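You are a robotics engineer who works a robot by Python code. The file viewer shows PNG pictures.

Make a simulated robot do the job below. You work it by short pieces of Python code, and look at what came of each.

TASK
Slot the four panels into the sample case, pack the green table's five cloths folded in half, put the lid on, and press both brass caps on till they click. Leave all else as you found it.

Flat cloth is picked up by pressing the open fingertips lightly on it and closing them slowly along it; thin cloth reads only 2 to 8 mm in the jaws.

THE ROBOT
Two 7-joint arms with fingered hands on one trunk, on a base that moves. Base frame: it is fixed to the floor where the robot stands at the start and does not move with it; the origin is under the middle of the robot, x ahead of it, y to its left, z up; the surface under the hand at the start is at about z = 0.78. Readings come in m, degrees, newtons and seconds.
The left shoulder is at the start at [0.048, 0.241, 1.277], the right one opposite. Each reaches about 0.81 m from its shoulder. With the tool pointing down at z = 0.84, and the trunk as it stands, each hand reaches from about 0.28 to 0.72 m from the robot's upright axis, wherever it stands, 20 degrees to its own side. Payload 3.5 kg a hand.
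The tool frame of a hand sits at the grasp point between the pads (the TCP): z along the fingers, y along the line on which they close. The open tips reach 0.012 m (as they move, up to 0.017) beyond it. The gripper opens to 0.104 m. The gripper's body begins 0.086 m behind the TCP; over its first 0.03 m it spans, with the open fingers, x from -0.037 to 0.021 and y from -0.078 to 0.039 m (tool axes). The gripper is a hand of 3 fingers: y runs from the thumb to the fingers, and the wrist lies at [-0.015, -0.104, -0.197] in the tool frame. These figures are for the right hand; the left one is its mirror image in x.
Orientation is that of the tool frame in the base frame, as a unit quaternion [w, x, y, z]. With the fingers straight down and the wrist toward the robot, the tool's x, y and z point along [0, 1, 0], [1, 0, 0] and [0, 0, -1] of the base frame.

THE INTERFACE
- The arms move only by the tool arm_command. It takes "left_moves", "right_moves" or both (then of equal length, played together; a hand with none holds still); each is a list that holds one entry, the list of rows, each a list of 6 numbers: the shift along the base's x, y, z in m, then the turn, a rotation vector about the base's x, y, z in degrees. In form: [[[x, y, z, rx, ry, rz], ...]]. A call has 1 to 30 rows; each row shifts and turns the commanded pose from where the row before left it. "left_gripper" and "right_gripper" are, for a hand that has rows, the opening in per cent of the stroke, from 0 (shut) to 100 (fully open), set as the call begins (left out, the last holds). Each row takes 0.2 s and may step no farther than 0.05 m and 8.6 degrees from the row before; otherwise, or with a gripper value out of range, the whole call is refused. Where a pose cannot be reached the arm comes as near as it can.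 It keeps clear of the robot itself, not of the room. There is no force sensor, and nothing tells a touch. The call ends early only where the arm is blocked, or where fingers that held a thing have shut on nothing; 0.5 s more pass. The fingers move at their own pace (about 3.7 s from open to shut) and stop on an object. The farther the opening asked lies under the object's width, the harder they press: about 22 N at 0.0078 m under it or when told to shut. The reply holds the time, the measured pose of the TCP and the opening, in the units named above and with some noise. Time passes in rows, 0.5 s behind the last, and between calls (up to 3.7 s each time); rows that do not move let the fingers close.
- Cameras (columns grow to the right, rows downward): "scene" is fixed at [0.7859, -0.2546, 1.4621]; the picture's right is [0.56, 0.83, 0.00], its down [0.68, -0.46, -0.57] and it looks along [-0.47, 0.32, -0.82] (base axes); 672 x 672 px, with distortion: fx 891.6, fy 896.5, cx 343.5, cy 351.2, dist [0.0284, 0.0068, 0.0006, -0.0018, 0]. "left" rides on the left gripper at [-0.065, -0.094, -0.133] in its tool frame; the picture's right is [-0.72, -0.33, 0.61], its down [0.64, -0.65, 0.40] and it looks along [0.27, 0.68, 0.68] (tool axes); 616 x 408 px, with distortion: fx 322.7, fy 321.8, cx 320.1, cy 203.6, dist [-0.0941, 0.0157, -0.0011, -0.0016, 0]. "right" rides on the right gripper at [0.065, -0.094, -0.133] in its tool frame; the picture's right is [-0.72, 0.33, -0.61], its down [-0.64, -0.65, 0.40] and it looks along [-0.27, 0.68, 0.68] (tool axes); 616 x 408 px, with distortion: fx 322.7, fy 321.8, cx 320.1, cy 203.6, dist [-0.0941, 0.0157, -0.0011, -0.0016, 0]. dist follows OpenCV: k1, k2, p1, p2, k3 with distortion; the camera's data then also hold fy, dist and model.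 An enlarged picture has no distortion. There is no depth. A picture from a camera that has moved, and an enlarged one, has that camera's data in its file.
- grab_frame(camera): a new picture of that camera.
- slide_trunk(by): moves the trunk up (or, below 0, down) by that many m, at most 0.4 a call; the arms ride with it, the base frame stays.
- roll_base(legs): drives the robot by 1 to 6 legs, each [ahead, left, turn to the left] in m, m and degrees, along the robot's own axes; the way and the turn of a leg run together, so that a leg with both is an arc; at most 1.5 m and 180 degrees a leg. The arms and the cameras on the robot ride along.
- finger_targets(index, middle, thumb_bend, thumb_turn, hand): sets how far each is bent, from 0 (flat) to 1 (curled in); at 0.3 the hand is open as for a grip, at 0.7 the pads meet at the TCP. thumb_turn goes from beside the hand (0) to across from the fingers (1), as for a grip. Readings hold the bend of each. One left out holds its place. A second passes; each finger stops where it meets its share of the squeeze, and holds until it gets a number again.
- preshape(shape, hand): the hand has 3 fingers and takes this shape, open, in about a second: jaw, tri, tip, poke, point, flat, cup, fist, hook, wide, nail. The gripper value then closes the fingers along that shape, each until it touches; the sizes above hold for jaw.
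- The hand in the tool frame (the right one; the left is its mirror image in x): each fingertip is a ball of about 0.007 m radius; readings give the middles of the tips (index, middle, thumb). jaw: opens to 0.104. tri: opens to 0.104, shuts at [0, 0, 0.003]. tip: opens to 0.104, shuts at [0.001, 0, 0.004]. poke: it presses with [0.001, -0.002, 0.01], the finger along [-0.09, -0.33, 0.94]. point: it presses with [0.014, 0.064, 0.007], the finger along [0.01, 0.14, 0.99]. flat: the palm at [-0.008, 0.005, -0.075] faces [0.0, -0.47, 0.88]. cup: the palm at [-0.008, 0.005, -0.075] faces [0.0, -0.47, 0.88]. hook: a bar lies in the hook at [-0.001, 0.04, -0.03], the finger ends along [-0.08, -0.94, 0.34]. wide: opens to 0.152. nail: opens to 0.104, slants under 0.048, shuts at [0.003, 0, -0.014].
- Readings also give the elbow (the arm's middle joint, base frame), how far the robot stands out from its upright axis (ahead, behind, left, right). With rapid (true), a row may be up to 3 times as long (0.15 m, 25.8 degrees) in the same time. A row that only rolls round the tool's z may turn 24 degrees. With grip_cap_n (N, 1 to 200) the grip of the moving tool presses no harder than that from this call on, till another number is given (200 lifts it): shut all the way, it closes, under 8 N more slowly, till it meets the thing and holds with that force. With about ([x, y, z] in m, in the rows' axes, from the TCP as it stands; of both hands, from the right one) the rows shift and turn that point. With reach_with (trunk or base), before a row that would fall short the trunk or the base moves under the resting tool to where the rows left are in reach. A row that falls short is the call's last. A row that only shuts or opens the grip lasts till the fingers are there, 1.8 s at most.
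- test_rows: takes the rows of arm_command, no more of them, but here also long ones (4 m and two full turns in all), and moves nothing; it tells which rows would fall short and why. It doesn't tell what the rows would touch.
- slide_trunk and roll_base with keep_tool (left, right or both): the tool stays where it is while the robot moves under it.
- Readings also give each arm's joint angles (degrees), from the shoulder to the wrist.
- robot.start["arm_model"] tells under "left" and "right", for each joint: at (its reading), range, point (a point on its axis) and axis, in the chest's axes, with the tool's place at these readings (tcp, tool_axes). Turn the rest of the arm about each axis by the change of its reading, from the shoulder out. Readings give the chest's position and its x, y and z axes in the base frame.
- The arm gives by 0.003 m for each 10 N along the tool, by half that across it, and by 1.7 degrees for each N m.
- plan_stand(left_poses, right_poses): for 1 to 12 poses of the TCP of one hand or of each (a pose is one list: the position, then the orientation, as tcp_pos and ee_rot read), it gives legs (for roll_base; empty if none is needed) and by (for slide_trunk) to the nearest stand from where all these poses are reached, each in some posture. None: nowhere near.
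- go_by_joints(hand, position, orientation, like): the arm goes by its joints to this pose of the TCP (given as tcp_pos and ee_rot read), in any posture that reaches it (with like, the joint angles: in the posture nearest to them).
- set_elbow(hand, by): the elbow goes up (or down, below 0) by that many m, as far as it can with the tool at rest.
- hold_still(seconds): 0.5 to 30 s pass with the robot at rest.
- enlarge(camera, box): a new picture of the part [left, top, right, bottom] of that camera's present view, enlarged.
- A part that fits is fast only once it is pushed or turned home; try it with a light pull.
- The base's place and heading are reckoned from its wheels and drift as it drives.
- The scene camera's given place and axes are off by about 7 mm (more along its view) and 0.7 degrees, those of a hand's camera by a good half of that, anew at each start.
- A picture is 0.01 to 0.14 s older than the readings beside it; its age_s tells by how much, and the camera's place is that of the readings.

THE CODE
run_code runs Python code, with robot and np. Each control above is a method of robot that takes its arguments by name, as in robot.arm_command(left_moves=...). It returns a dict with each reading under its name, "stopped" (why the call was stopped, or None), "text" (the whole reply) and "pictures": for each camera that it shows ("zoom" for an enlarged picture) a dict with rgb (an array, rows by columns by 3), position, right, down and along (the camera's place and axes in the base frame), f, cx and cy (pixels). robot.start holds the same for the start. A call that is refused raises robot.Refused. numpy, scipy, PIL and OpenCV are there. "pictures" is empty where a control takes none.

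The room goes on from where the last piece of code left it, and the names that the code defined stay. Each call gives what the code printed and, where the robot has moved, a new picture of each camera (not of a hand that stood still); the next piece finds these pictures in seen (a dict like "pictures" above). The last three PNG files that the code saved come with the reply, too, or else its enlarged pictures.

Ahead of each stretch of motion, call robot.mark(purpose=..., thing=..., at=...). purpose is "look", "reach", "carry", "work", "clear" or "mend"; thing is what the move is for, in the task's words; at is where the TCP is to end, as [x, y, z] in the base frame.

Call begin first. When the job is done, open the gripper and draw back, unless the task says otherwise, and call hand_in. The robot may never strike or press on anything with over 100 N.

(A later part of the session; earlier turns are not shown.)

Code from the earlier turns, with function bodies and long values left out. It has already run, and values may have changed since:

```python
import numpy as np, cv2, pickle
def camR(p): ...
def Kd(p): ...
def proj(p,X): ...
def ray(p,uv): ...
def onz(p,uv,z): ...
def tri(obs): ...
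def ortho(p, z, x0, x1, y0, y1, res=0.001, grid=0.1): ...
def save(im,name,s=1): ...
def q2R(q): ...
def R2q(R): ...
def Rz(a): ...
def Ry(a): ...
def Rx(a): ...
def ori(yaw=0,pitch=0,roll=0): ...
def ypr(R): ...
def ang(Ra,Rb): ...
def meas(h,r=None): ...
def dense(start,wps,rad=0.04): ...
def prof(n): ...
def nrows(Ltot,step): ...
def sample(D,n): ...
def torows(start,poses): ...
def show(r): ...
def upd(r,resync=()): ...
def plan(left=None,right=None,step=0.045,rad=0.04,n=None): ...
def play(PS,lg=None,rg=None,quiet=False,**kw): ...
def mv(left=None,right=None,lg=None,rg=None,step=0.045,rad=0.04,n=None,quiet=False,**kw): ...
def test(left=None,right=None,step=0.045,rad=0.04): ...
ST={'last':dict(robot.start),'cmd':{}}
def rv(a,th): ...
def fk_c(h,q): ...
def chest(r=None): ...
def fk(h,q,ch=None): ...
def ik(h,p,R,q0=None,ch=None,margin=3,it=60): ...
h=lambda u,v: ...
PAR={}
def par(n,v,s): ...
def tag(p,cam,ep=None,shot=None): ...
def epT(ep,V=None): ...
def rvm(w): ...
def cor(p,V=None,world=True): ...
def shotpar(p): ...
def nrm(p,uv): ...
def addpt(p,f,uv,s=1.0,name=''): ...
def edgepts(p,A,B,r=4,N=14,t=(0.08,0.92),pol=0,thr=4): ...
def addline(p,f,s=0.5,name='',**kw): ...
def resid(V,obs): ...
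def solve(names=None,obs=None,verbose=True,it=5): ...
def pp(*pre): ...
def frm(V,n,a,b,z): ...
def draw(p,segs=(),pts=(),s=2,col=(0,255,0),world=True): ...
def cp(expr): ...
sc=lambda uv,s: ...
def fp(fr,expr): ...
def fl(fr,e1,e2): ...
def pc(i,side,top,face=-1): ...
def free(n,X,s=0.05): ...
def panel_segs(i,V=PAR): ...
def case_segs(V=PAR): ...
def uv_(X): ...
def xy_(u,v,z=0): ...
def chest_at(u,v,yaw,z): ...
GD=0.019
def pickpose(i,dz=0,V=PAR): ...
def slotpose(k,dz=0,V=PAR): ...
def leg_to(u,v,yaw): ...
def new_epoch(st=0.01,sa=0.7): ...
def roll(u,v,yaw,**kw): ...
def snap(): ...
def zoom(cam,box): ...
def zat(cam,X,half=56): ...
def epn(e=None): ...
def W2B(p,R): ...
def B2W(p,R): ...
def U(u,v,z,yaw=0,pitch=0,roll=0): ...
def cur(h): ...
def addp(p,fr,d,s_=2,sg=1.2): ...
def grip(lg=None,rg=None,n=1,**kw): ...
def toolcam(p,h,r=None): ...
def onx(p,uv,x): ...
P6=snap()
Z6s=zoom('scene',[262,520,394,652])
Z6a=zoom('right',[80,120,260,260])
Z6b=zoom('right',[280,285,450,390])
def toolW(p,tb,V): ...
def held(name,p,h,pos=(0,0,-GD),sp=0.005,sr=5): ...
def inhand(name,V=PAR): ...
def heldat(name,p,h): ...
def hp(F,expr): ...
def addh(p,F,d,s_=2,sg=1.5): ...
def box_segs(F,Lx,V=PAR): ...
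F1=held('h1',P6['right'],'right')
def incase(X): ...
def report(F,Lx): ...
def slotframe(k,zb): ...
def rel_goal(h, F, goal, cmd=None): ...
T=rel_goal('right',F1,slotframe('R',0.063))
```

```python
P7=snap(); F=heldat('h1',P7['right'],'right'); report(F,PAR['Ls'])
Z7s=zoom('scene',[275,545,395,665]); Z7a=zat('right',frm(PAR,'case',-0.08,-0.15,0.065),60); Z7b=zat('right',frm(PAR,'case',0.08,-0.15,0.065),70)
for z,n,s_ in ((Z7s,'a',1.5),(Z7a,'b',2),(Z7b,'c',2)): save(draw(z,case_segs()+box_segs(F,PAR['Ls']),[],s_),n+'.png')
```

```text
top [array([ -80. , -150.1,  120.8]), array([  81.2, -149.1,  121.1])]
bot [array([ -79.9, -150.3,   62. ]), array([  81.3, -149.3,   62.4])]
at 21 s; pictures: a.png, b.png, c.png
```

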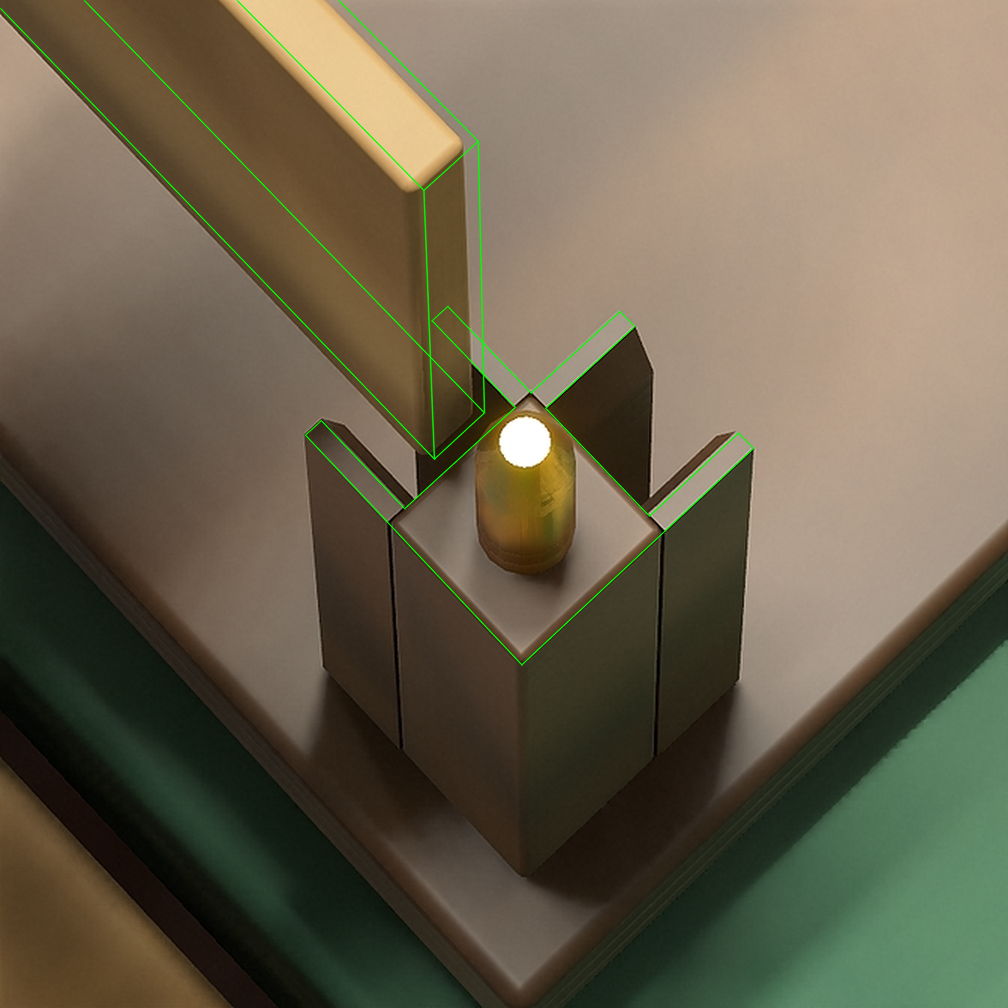

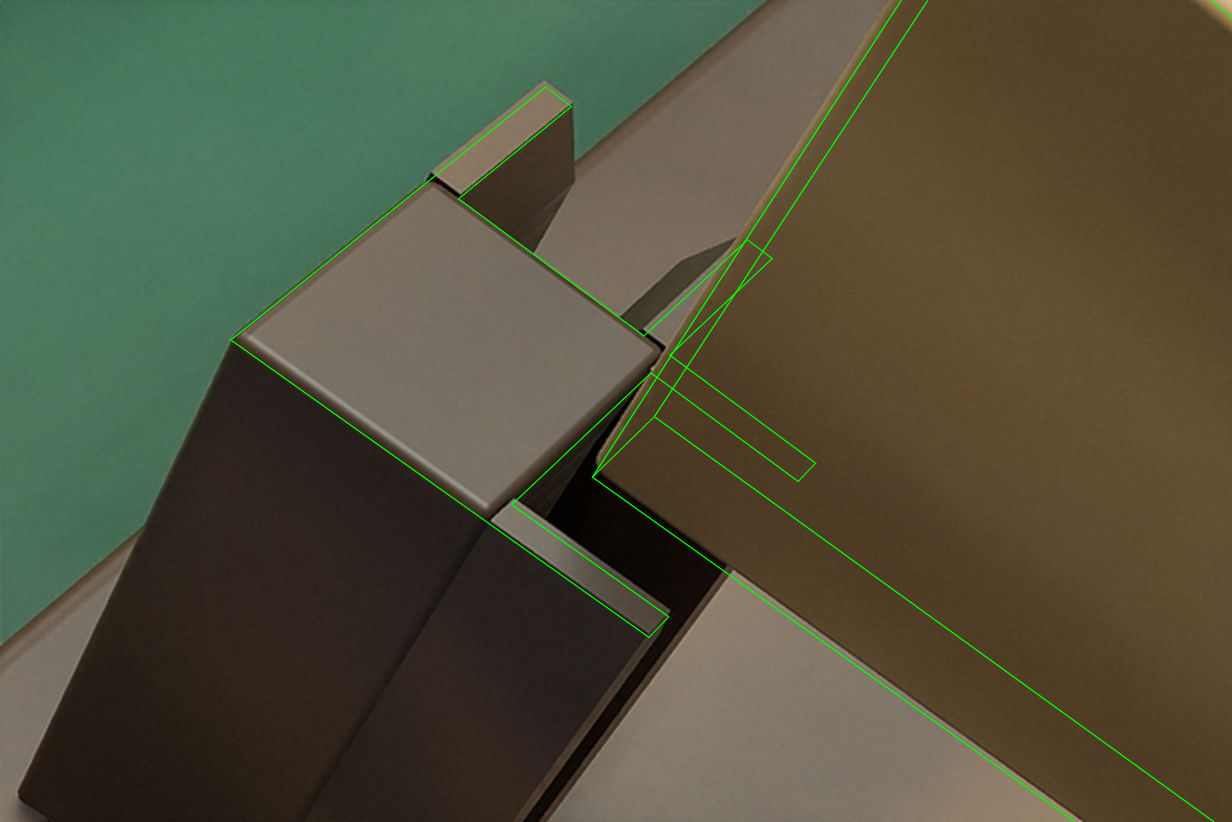

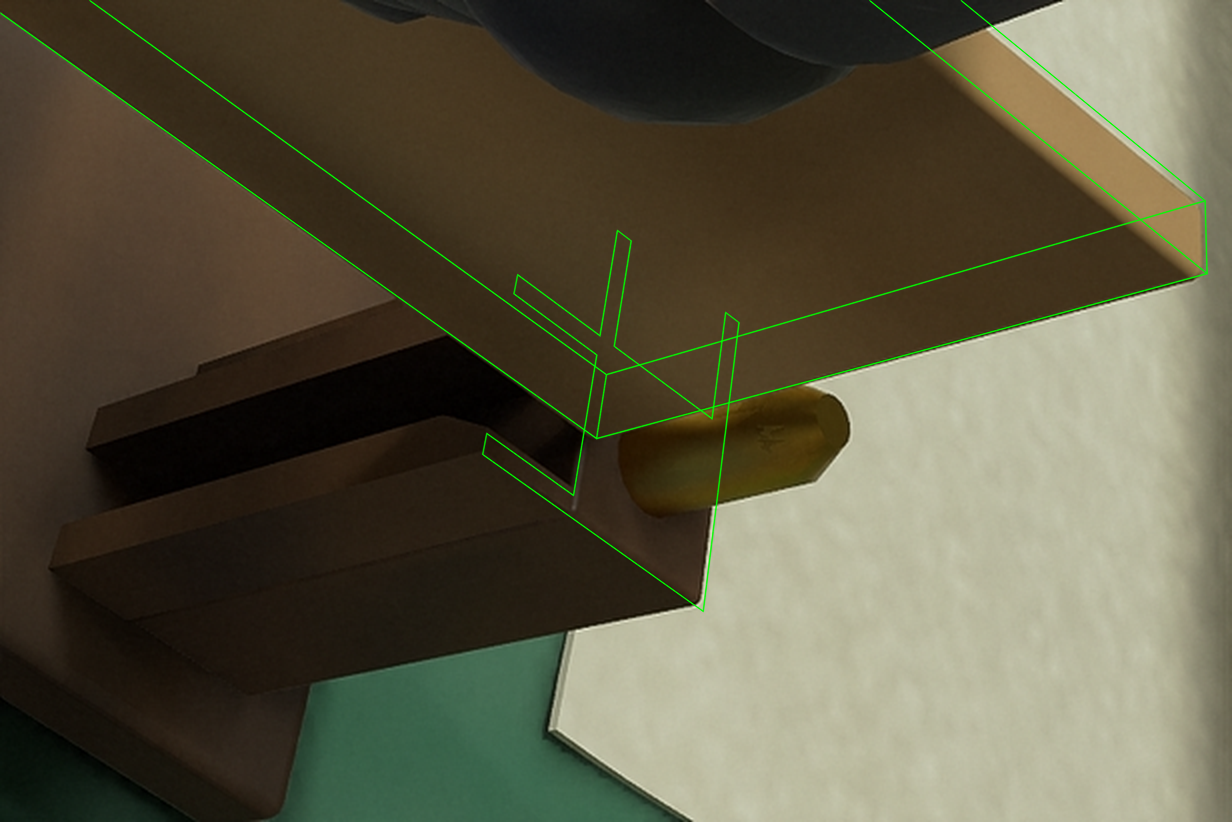

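```python
p,R=ST['cmd']['right']; robot.mark(purpose='work',thing='the first short panel',at=(p+[0,0,-0.063]).tolist())
mv(right=[(p+[0,0,-0.013],R)],step=0.005)
```

```text
t 21.9 stopped: None base [0.1243, 0.1187, 18.9] chest [0.1282, 0.1223, 1.4288]
  left [0.386  0.3426 1.0007] ypr [9.4 0.1 0.1] w 0.1038 err mm [-0.1 -0.4  0.7] deg 0.2 J [-11.2, 13.9, -27.8, 126.5, -7.5, -74.7, 22.4] elb [0.015, 0.4, 1.134]
  right [ 0.5175 -0.1588  0.8855] ypr [98.9  5.4  1.2] w 0.0009 err mm [-0.7 -0.4  0.5] deg 0.3 J [-1.5, 41.9, -5.4, 65.9, 90.0, -75.8, -107.7] elb [0.307, -0.281, 1.201]
at 22 s; pictures: scene, right
```

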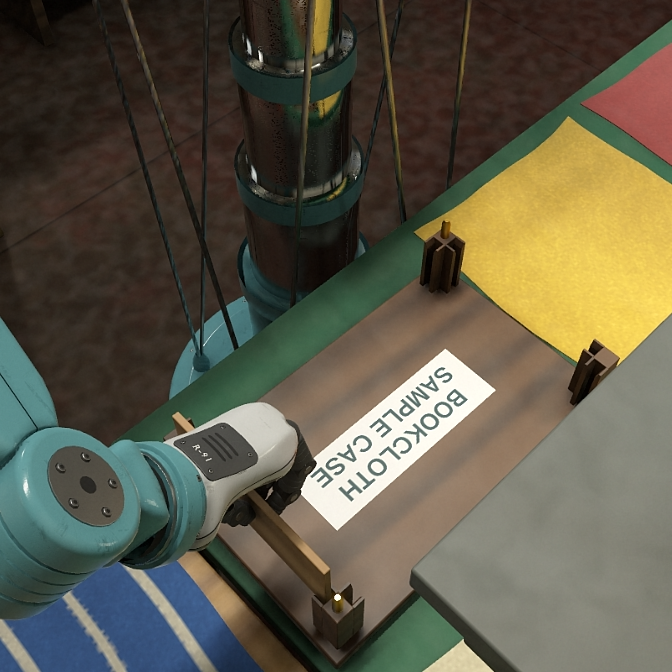

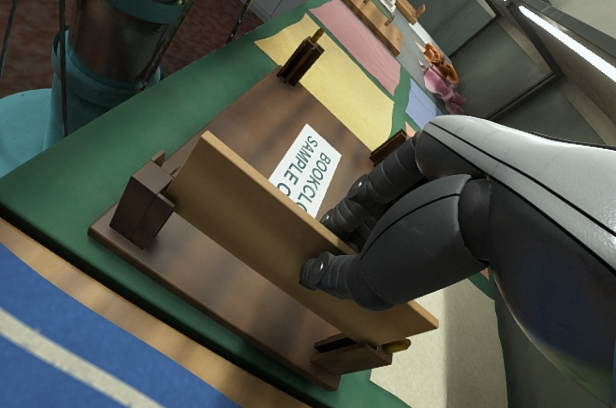

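```python
p,R=ST['cmd']['right']
mv(right=[(p+[0,0,-0.052],R)],step=0.012)
```

```text
t 23.5 stopped: None base [0.1243, 0.1187, 18.9] chest [0.1277, 0.1226, 1.4289]
  left [0.3857 0.3428 1.0008] ypr [9.4 0.1 0.1] w 0.1038 err mm [-0.4 -0.2  0.8] deg 0.2 J [-11.2, 13.9, -27.8, 126.5, -7.5, -74.7, 22.4] elb [0.014, 0.4, 1.134]
  right [ 0.5176 -0.1588  0.8352] ypr [98.9  5.6  1.2] w 0.0009 err mm [-0.6 -0.4  2.2] deg 0.2 J [7.0, 36.1, -8.5, 47.1, 87.9, -74.7, -119.7] elb [0.333, -0.246, 1.187]
at 24 s; pictures: scene, right
```

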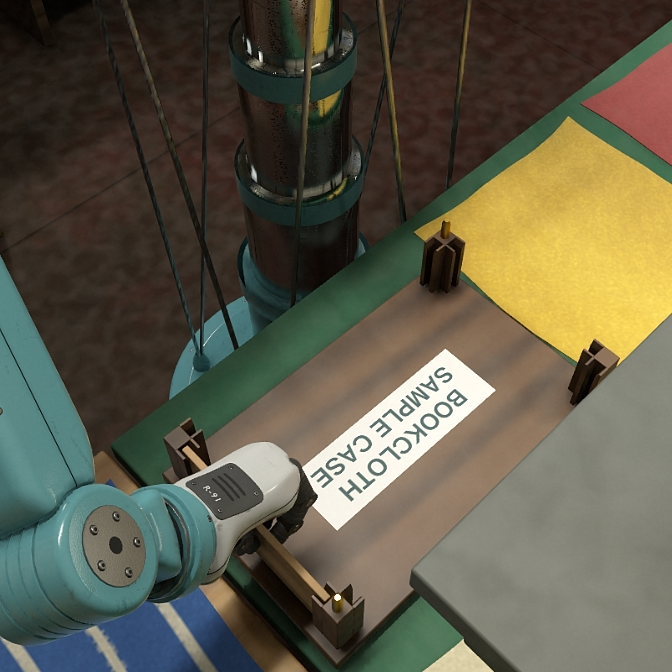

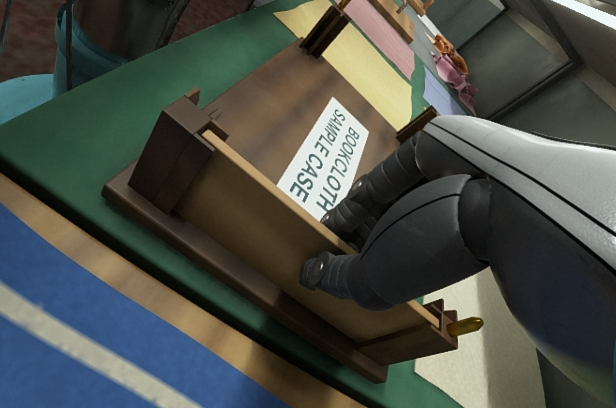

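```python
P8=snap(); F=heldat('h1',P8['right'],'right'); report(F,PAR['Ls'])
Z8s=zoom('scene',[265,550,387,672]); Z8a=zat('right',frm(PAR,'case',-0.08,-0.15,0.03),80)
for z,n,s_ in ((Z8s,'a',1.5),(Z8a,'b',2)): save(draw(z,case_segs()+box_segs(F,PAR['Ls']),[],s_),n+'.png')
```

```text
top [array([ -80. , -150. ,   57.9]), array([  81.2, -149.1,   58.6])]
bot [array([ -79.8, -150.1,   -0.9]), array([  81.4, -149.1,   -0.2])]
at 24 s; pictures: a.png, b.png
```

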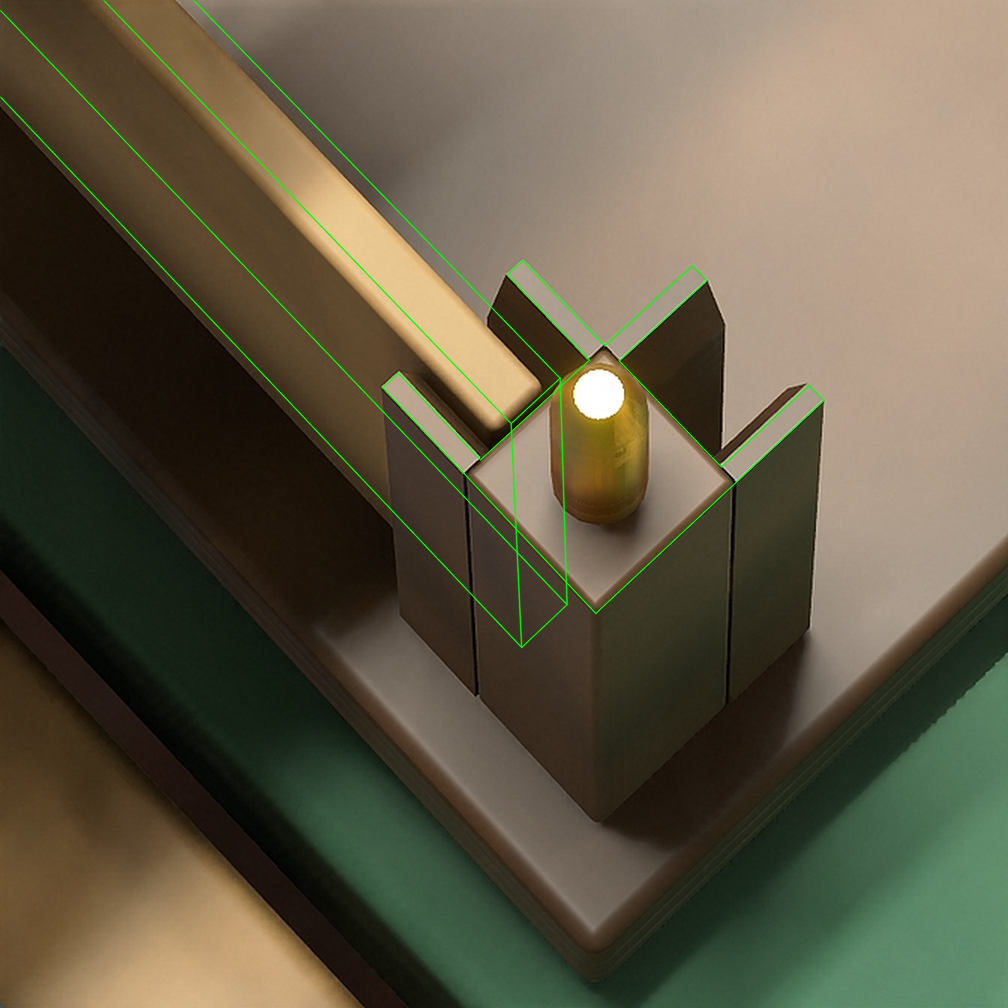

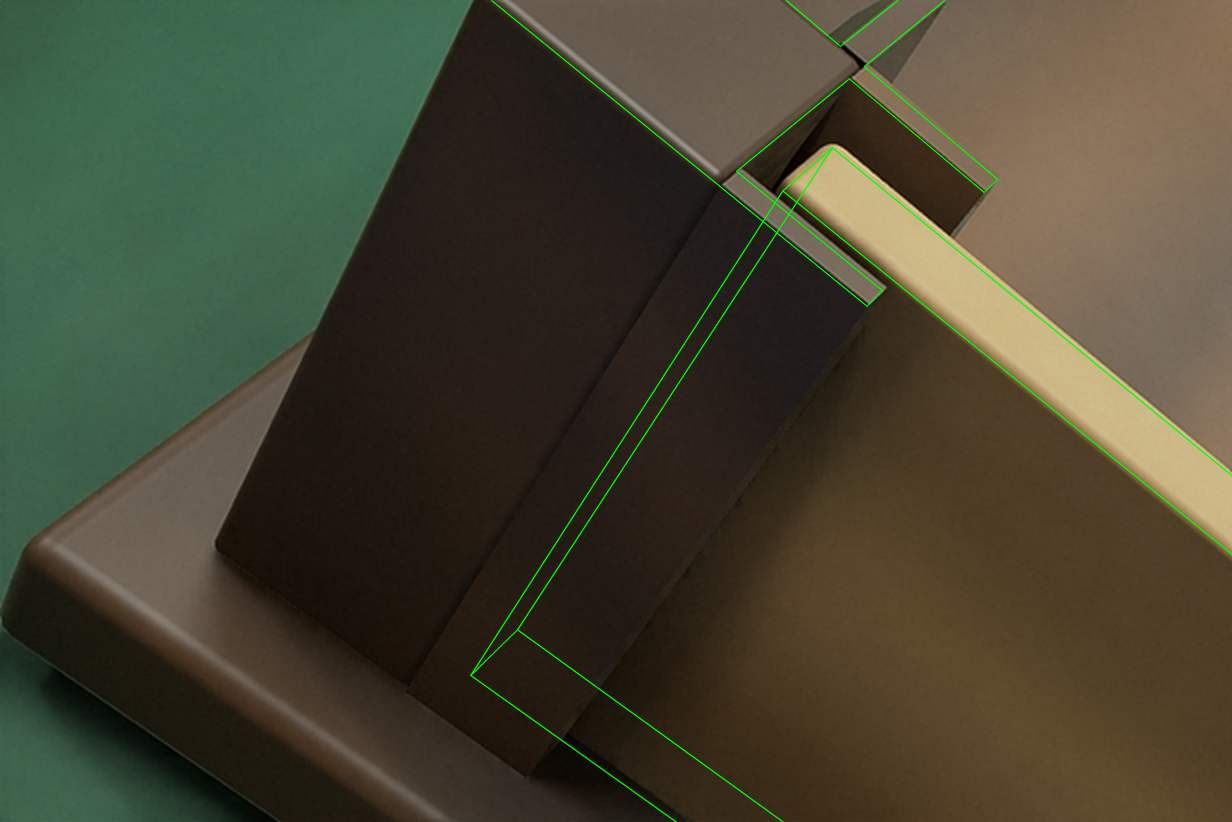

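```python
GD=0.015
def pickpose(i,dz=0,da=0,V=PAR): return frm(V,'rack',V['pa%d'%i]+da,V['pb%d'%i],V['Hp']-GD+dz), ori(V['rack_a'],7)
def pre_then(h,pre,wps,**kw):
    keep=ST['cmd'][h]; ST['cmd'][h]=pre[-1]; PS=plan(**{h:wps},**kw); ST['cmd'][h]=keep; return {h:pre+PS[h]}
p,R=ST['cmd']['right']
T=W2B(*pickpose(2,0.045,-0.002))
RR=[(p+[0,0,0.09],R),U(0.53,-0.2,1.08,50,5),U(0.62,-0.13,1.22,10,7),T]
r=test(right=RR,rad=0.06)
if 'every row' in r['text']:
    robot.mark(purpose='clear',thing='the first short panel',at=(p+[0,0,0.09]).tolist())
    grip(rg=15,quiet=True)
    robot.mark(purpose='reach',thing='the second short panel',at=T[0].tolist())
    mv(right=RR,rad=0.06)
```

```text
17 rows: every row is in reach
right fingertips at the last pose, as now bent (base frame): [[0.782, 0.031, 1.195], [0.785, 0.016, 1.196], [0.768, 0.024, 1.194]]
t 28.7 stopped: None base [0.1243, 0.1187, 18.9] chest [0.1281, 0.1223, 1.4289]
  left [0.3859 0.3426 1.0008] ypr [9.4 0.1 0.1] w 0.1038 err mm [-0.2 -0.4  0.8] deg 0.2 J [-11.2, 13.9, -27.8, 126.5, -7.5, -74.7, 22.4] elb [0.014, 0.4, 1.134]
  right [0.7765 0.0258 1.1983] ypr [10.8  6.8  0.1] w 0.0155 err mm [-1.2 -0.7  0.4] deg 0.3 J [44.3, 30.8, -22.9, 93.1, 23.3, -83.2, 28.1] elb [0.462, -0.171, 1.254]
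at 29 s; pictures: scene, right
```

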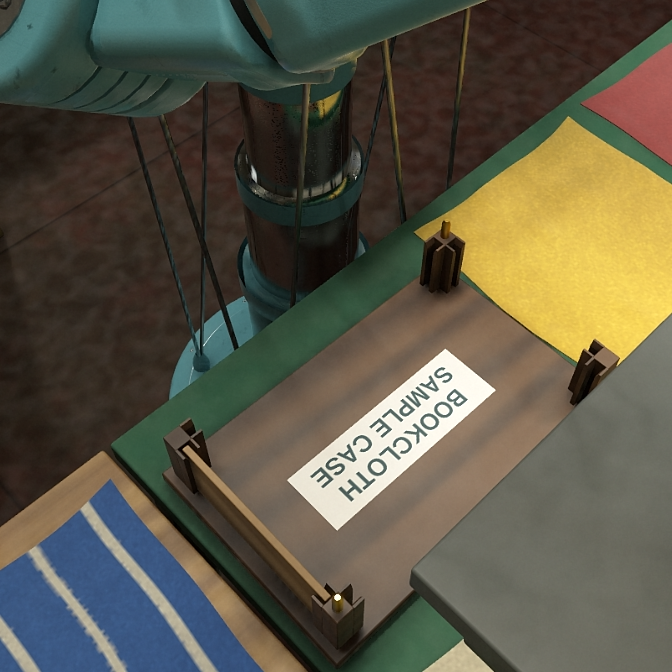

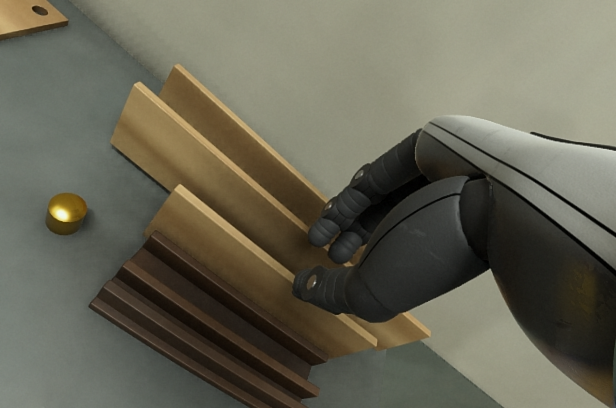

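```python
P9=snap(); pt=lambda n:np.array([PAR[n+'_'+k] for k in 'xyz'])
save(draw(P9['right'],sum([panel_segs(i) for i in range(2,5)],[]),[pt('rkFL'),pt('rkFR'),pt('cap1'),frm(PAR,'lid',PAR['A'],-PAR['B'],0)],2.5),'a.png')
Z9a=zoom('right',[100,140,250,250]); Z9b=zoom('right',[310,290,450,390])
save(draw(Z9a,sum([panel_segs(i) for i in range(2,5)],[])),'b.png'); save(draw(Z9b,sum([panel_segs(i) for i in range(2,5)],[])),'c.png')
print(ST['last']['right_fingertips'])
```

```text
[[0.0065, 0.0154, 0.0042], [-0.0109, 0.0157, 0.0037], [0.0008, -0.0166, 0.0033]]
at 29 s; pictures: a.png, b.png, c.png
```

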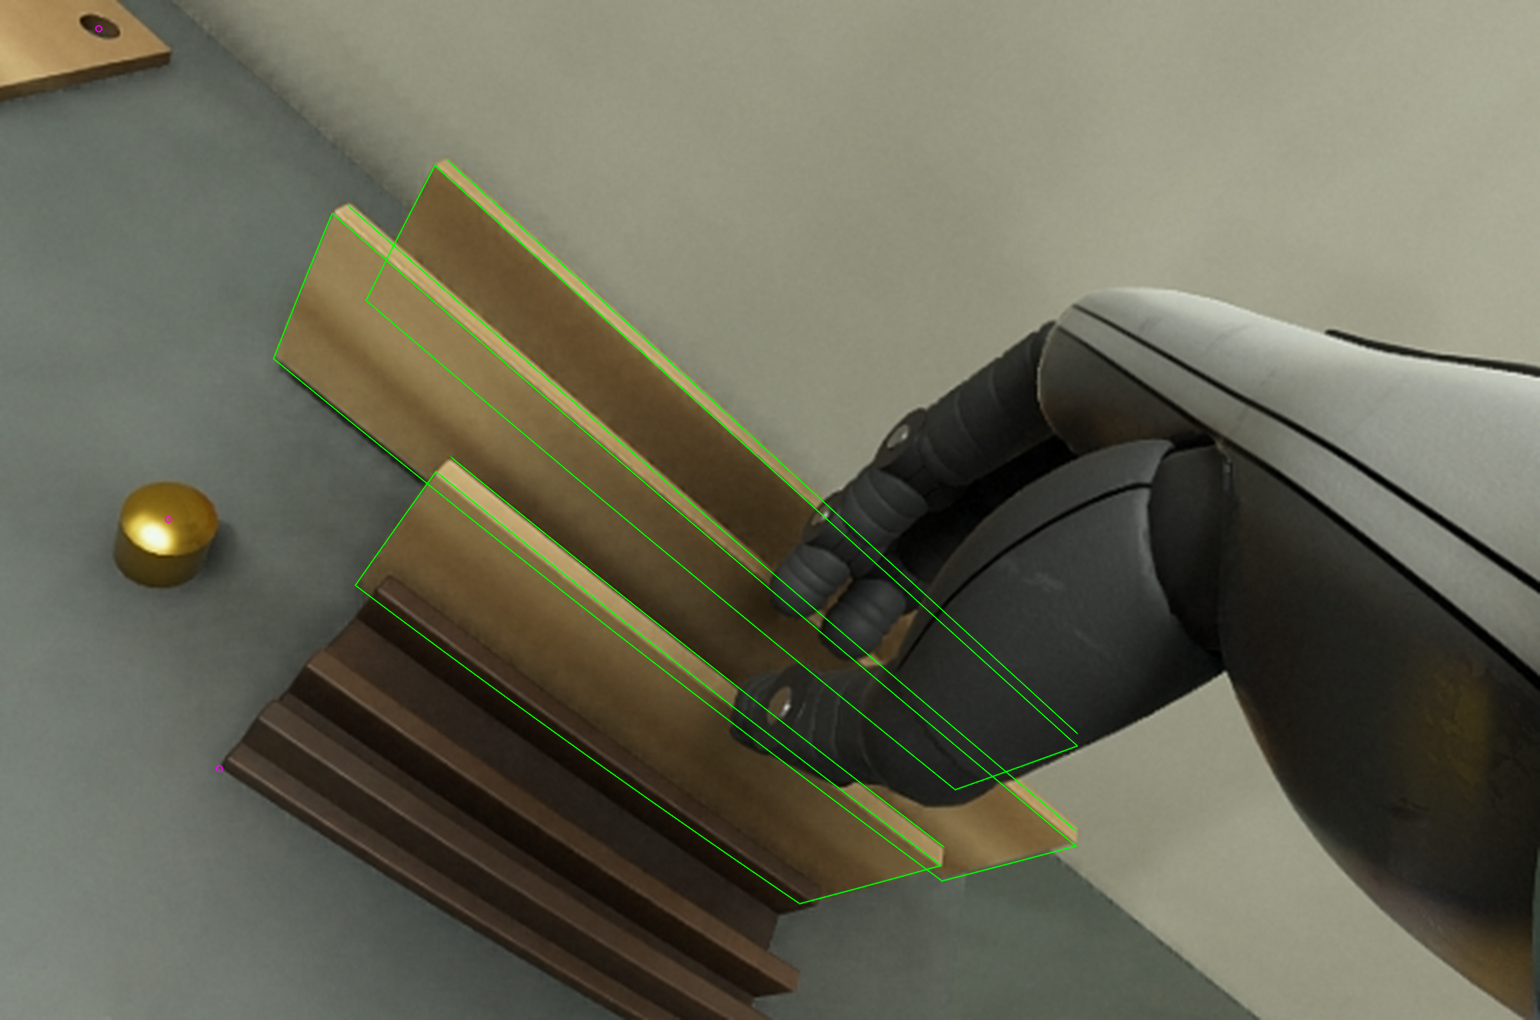

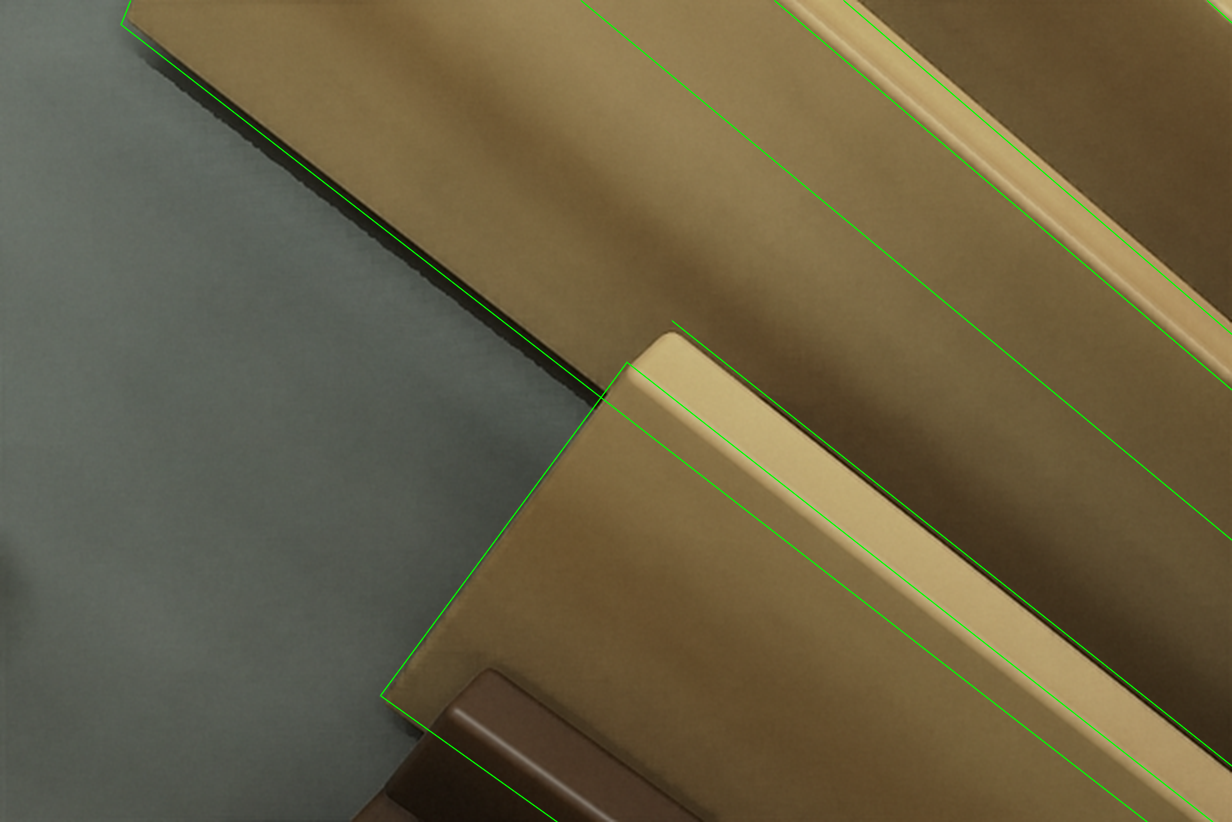

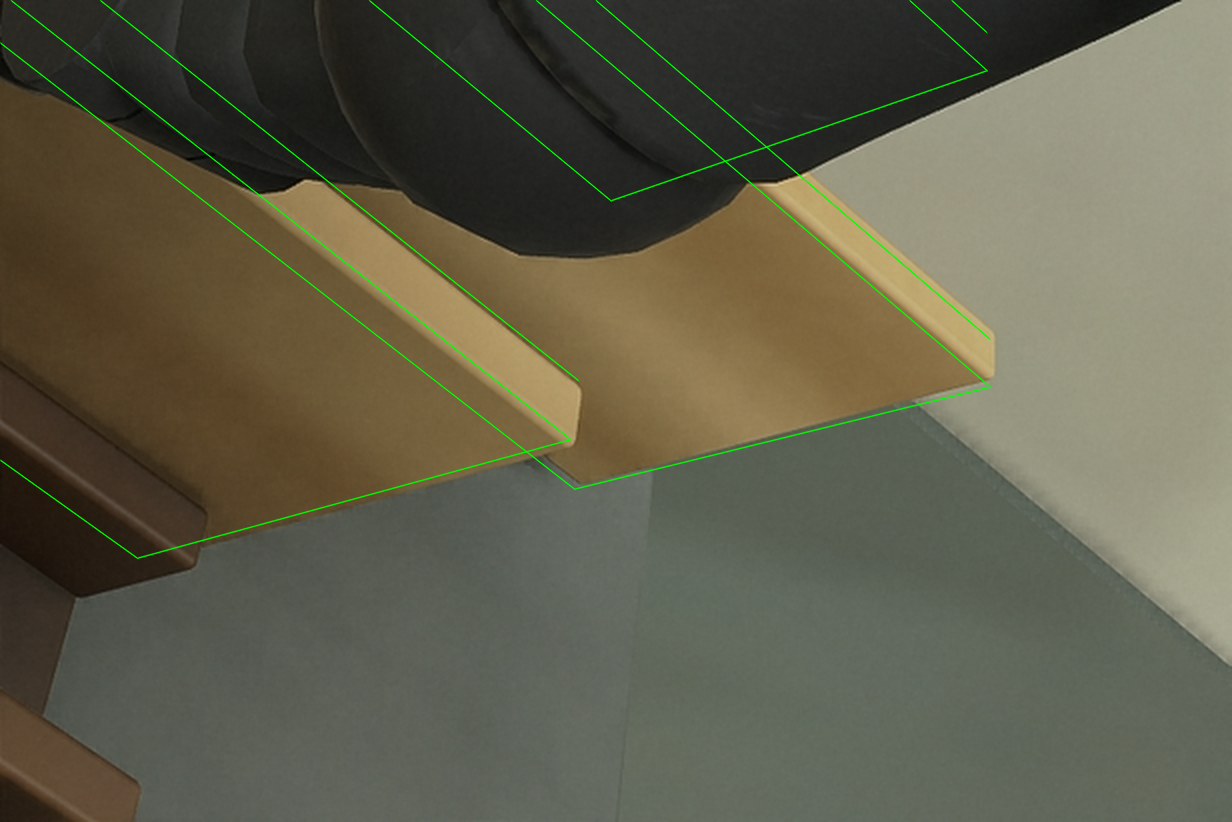

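```python
T=W2B(*pickpose(2,0,-0.0015)); robot.mark(purpose='reach',thing='the second short panel',at=T[0].tolist())
r=mv(right=[T],step=0.016)
if abs(meas('right')[0][2]-T[0][2])<0.003:
    r=play({'right':[W2B(*pickpose(2,0,0.0005))]},rg=0); r=grip(rg=0); print(r['right_fingertips'])
```

```text
t 29.9 stopped: None base [0.1243, 0.1187, 18.9] chest [0.1282, 0.1224, 1.4289]
  left [0.386  0.3426 1.0007] ypr [9.4 0.1 0.1] w 0.1038 err mm [-0.1 -0.4  0.7] deg 0.2 J [-11.2, 13.9, -27.8, 126.5, -7.5, -74.7, 22.4] elb [0.014, 0.4, 1.134]
  right [0.7771 0.0256 1.1539] ypr [10.8  6.8  0.1] w 0.0155 err mm [-1.1 -1.   1. ] deg 0.3 J [39.7, 30.3, -23.4, 91.0, 21.1, -76.8, 28.6] elb [0.448, -0.173, 1.237]
t 30.6 stopped: None base [0.1243, 0.1187, 18.9] chest [0.1282, 0.1224, 1.4289]
  left [0.386  0.3426 1.0007] ypr [9.4 0.1 0.1] w 0.1038 err mm [-0.1 -0.4  0.7] deg 0.2 J [-11.2, 13.9, -27.8, 126.5, -7.5, -74.7, 22.4] elb [0.015, 0.4, 1.134]
  right [0.7791 0.0268 1.1534] ypr [10.8  6.8  0.1] w 0.0022 err mm [-1.1 -0.1  0.5] deg 0.3 J [40.0, 30.0, -23.5, 90.2, 21.0, -76.6, 28.4] elb [0.449, -0.171, 1.238]
t 31.2 stopped: None base [0.1243, 0.1187, 18.9] chest [0.1282, 0.1223, 1.4289]
  left [0.386  0.3426 1.0007] ypr [9.4 0.1 0.1] w 0.1038 err mm [-0.1 -0.4  0.7] deg 0.2 J [-11.2, 13.9, -27.8, 126.5, -7.5, -74.7, 22.4] elb [0.014, 0.4, 1.134]
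  right [0.7791 0.0265 1.1533] ypr [10.8  6.8  0.1] w 0.0012 err mm [-1.1 -0.4  0.4] deg 0.3 J [40.0, 30.0, -23.6, 90.3, 21.0, -76.6, 28.5] elb [0.449, -0.171, 1.238]
[[0.005, 0.0063, 0.0035], [-0.0109, 0.007, 0.0032], [-0.0005, -0.0097, 0.002]]
at 31 s; pictures: scene, right
```

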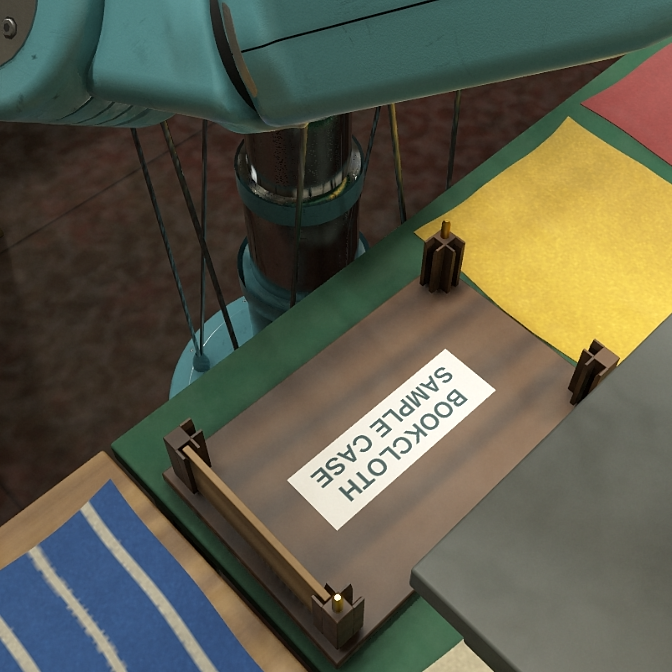

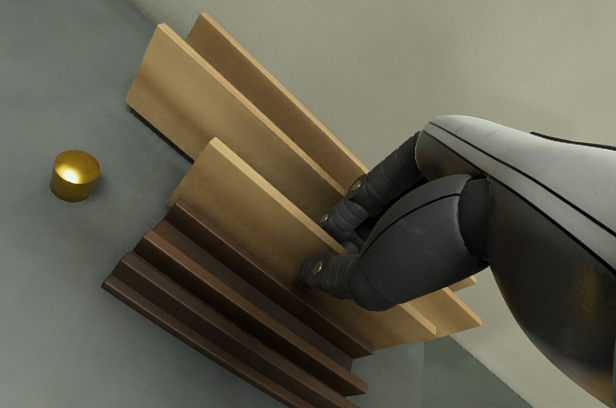

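```python
def tool_for(goal,o,Q):
    g,G=goal; R=G@Q.T; return W2B(g-R@o,R)
def lift_carry(wps,thing):
    p0,R0=ST['cmd']['right']; a_=[(p0+[0,0,d],R0) for d in (0.006,0.018,0.036)]
    w=[(p0+[-0.005,0,0.065],R0)]+wps; r=test(right=w,rad=0.06)
    if 'every row' in r['text']:
        robot.mark(purpose='carry',thing=thing,at=wps[-1][0].tolist()); return play(pre_then('right',a_,w,rad=0.06))
Q7=rv([1,0,0],7)
T=tool_for(slotframe('L',0.085),np.array([0,0.0005,-GD]),Q7)
r=lift_carry([U(0.60,-0.08,1.21,15,7),U(0.51,0.02,1.06,65,7),T],'the second short panel')
```

```text
16 rows: every row is in reach
right fingertips at the last pose, as now bent (base frame): [[0.457, 0.141, 0.921], [0.473, 0.144, 0.922], [0.464, 0.127, 0.921]]
t 35.5 stopped: None base [0.1243, 0.1186, 18.9] chest [0.1282, 0.1223, 1.4289]
  left [0.386  0.3425 1.0008] ypr [9.4 0.1 0.1] w 0.1038 err mm [-0.1 -0.5  0.8] deg 0.2 J [-11.2, 13.9, -27.8, 126.5, -7.5, -74.7, 22.4] elb [0.015, 0.4, 1.134]
  right [0.4629 0.1352 0.9243] ypr [99.8  6.9  0.2] w 0.0 err mm [-1.2 -1.2  0.2] deg 0.3 J [15.3, 34.0, -47.7, 94.3, 69.3, -49.3, -55.4] elb [0.353, -0.214, 1.179]
at 35 s; pictures: scene, right
```

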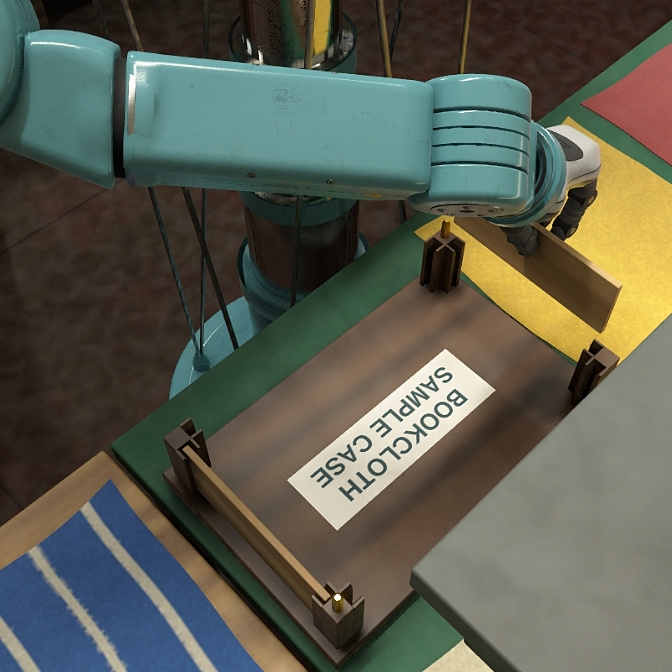

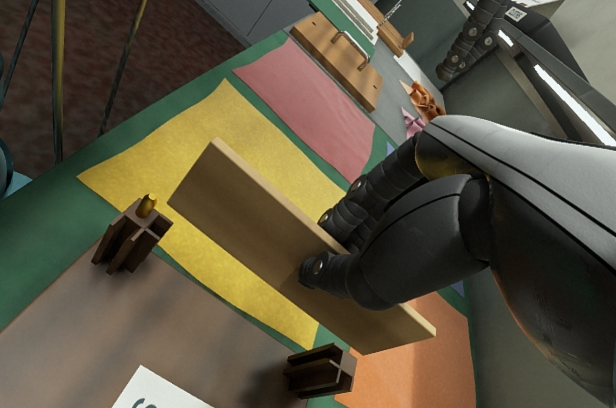

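```python
P10=snap(); F2=held('h2',P10['right'],'right',(0,0.0005,-GD)); PAR['h2_rx']=7.0
Za=zat('right',frm(PAR,'case',-0.08,0.15,0.09),95); Zb=zat('right',frm(PAR,'case',0.08,0.15,0.085),90); Zs=zat('scene',frm(PAR,'case',0.08,0.15,0.095),60)
for z,n,s_ in ((Zs,'a',1.5),(Za,'b',2),(Zb,'c',2)): save(draw(z,case_segs(),[],s_),n+'.png')
```

```text
at 35 s; pictures: a.png, b.png, c.png
```

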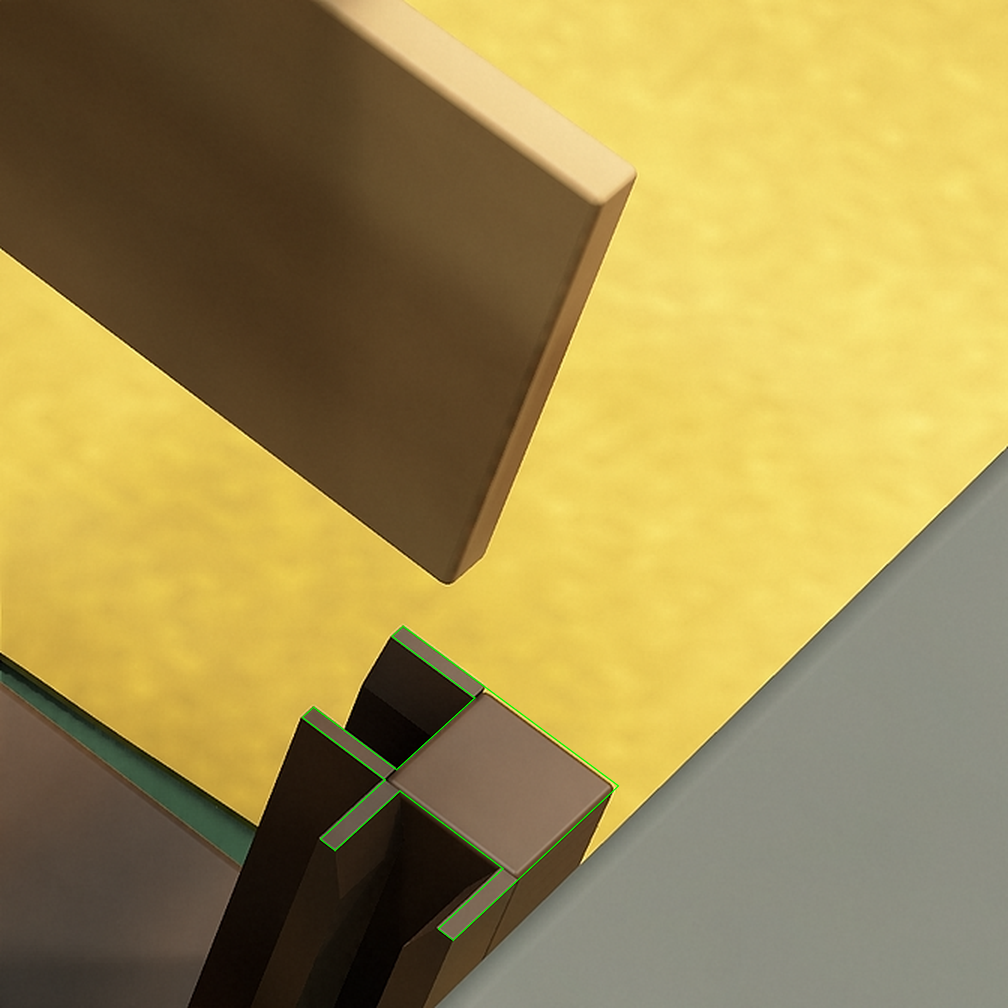

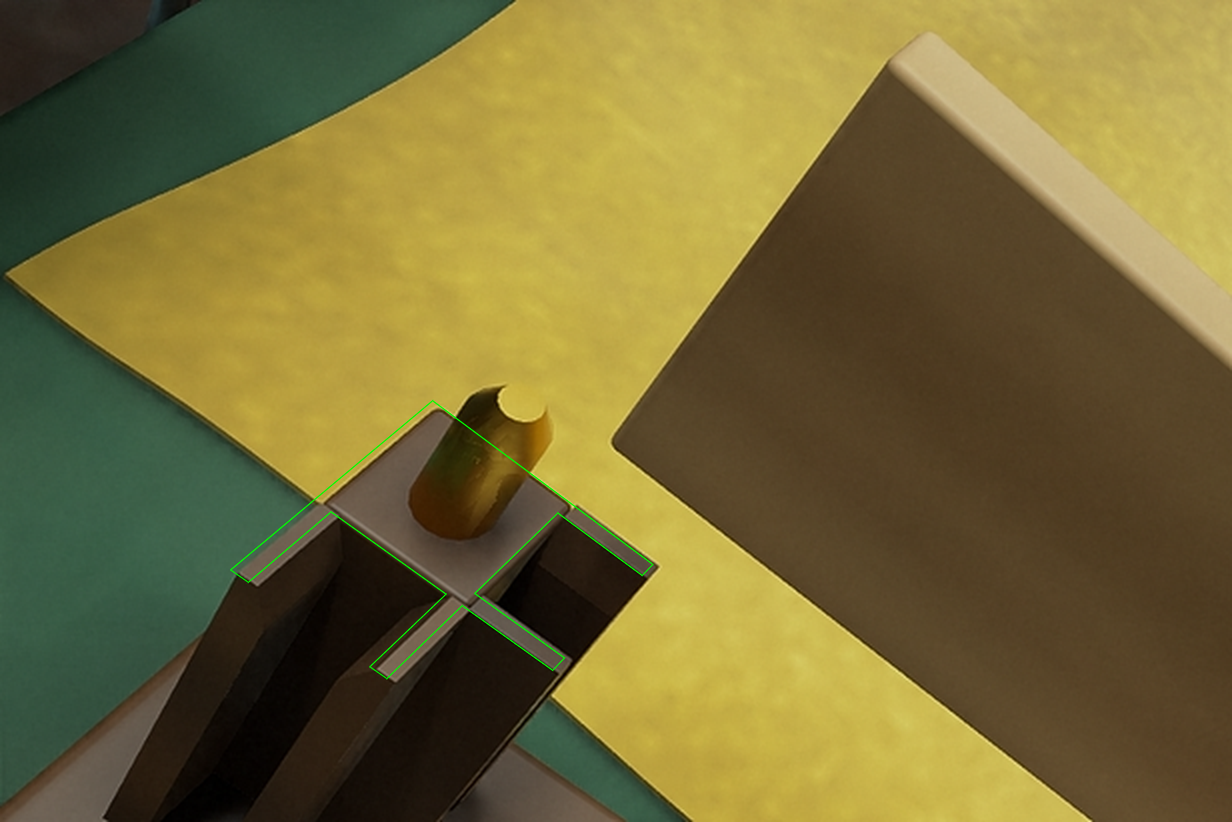

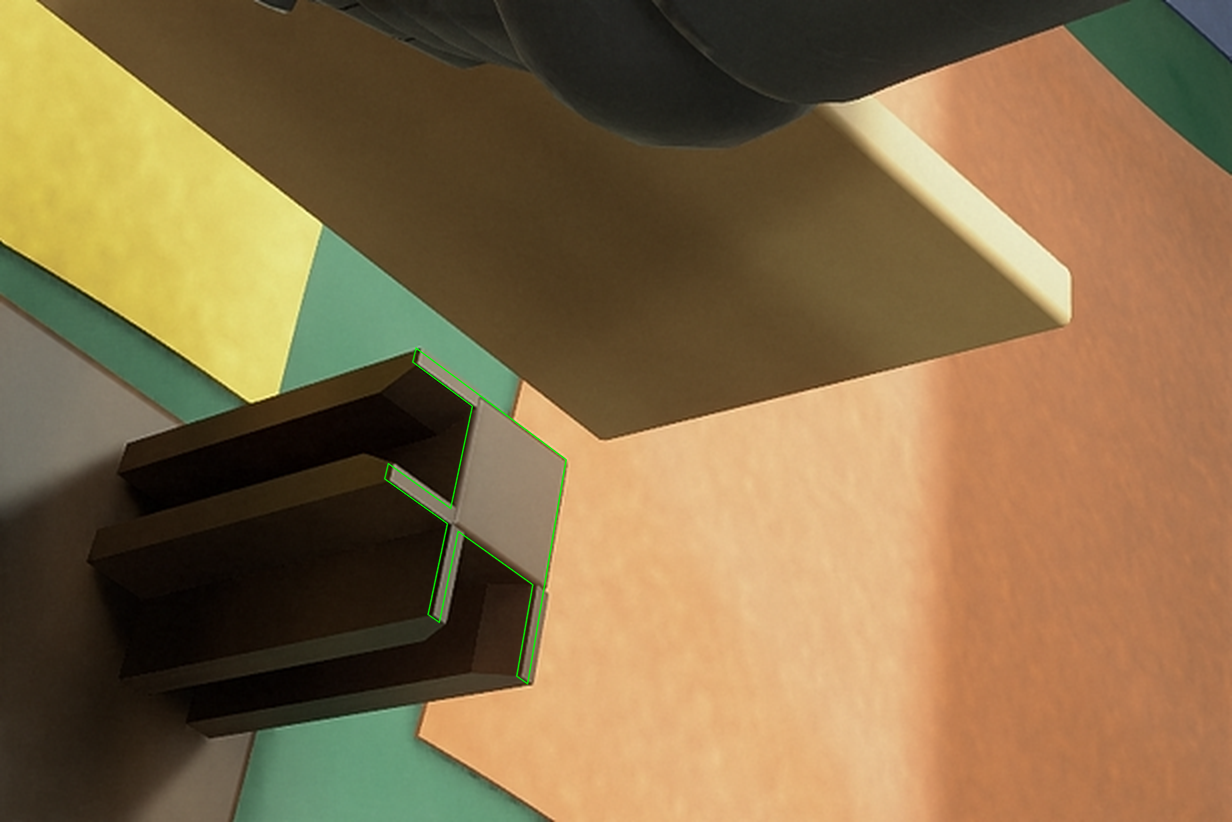

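```python
addp(Za,'case',{'-A-c,B-c-rl,H':(238,574),'-A-c+t,B-c-rl,H':(256,586),'-A+c-t,B-c-rl,H':(378,670),'-A+c,B-c-rl,H':(395,682),'-A+c+rl,B-c,H':(561,673),'-A+c+rl,B-c+t,H':(573,661),'-A+c+rl,B+c,H':(659,567),'-A,B,H+pin':(522,403)})
addp(Zb,'case',{'A-c-rl,B+c,H':(420,349),'A-c-rl,B-c,H':(390,480),'A-c,B-c-rl,H':(433,616),'A+c,B-c-rl,H':(533,685),'A-c-rl,B+c,0':(128,444),'A-c-rl,B+c-T,0':(118,471),'A-c-rl,B-c+T,0':(97,531),'A-c-rl,B-c,0':(87,561),'A-c,B-c-rl,0':(121,677)},sg=1.5)
addh(Zs,F2,{'-Ls,-th,0':(597,209),'-Ls,th,0':(639,173),'-Ls,-th,Hp':(449,587),'-Ls,th,Hp':(484,556)},1.5)
addh(Za,F2,{'Ls,-th,0':(889,61),'Ls,th,0':(929,28),'Ls,-th,Hp':(609,443)})
addh(Zb,F2,{'-Ls,-th,0':(1071,325),'-Ls,th,0':(1071,269),'-Ls,-th,Hp':(603,441)})
solve(); pp('case','h2','e1'); pp('scene','right'); report(F2,PAR['Ls'])
T=rel_goal('right',F2,slotframe('L',0.063)); print(T[0],ypr(T[1]))
robot.mark(purpose='carry',thing='the second short panel',at=T[0].tolist())
r=mv(right=[(T[0]+[0,0,0.012],T[1]),T],step=0.012,rad=0.008)
```

```text
rms 0.47 n 195
case_x=0.4918(0.0007), case_y=-0.0105(0.0007), case_z=0.7954(0.0016), case_a=9.6557(0.1034), e1_x=0.0021(0.0007), e1_y=0.0021(0.0007), e1_z=0.0001(0.0003), e1_a=0.0631(0.0854), h2_px=-0.0007(0.0005), h2_rx=5.8475(0.2318), h2_py=0.0006(0.0006), h2_ry=-0.3365(0.1671), h2_pz=-0.0149(0.0015), h2_rz=1.1732(0.1771)
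scene_tx=-0.0041(0.0011), scene_rx=0.0157(0.0251), scene_ty=-0.0043(0.0011), scene_ry=0.1104(0.0666), scene_tz=0.0095(0.0013), scene_rz=0.3131(0.0863), right_tx=-0.0034(0.0011), right_rx=0.0548(0.0826), right_ty=0.0032(0.0008), right_ry=0.1568(0.0881), right_tz=-0.0009(0.0010), right_rz=0.1539(0.0657)
top [array([-81.8, 150.3, 143.9]), array([ 79.4, 147.4, 143.9])]
bot [array([-81.7, 151.4,  85.3]), array([ 79.4, 148.5,  85.3])]
[0.4651 0.1374 0.9017] [100.6613   5.9184   0.0337]
t 36.2 stopped: None base [0.1243, 0.1187, 18.9] chest [0.1281, 0.1223, 1.4289]
  left [0.3859 0.3426 1.0007] ypr [9.4 0.1 0.1] w 0.1038 err mm [-0.2 -0.4  0.7] deg 0.2 J [-11.2, 13.9, -27.8, 126.5, -7.5, -74.7, 22.4] elb [0.014, 0.4, 1.134]
  right [0.4644 0.1365 0.9019] ypr [100.6   6.    0. ] w 0.0 err mm [-0.7 -0.9  0.2] deg 0.1 J [15.8, 31.7, -48.7, 88.9, 69.9, -48.3, -59.6] elb [0.353, -0.203, 1.174]
at 36 s; pictures: scene, right
```

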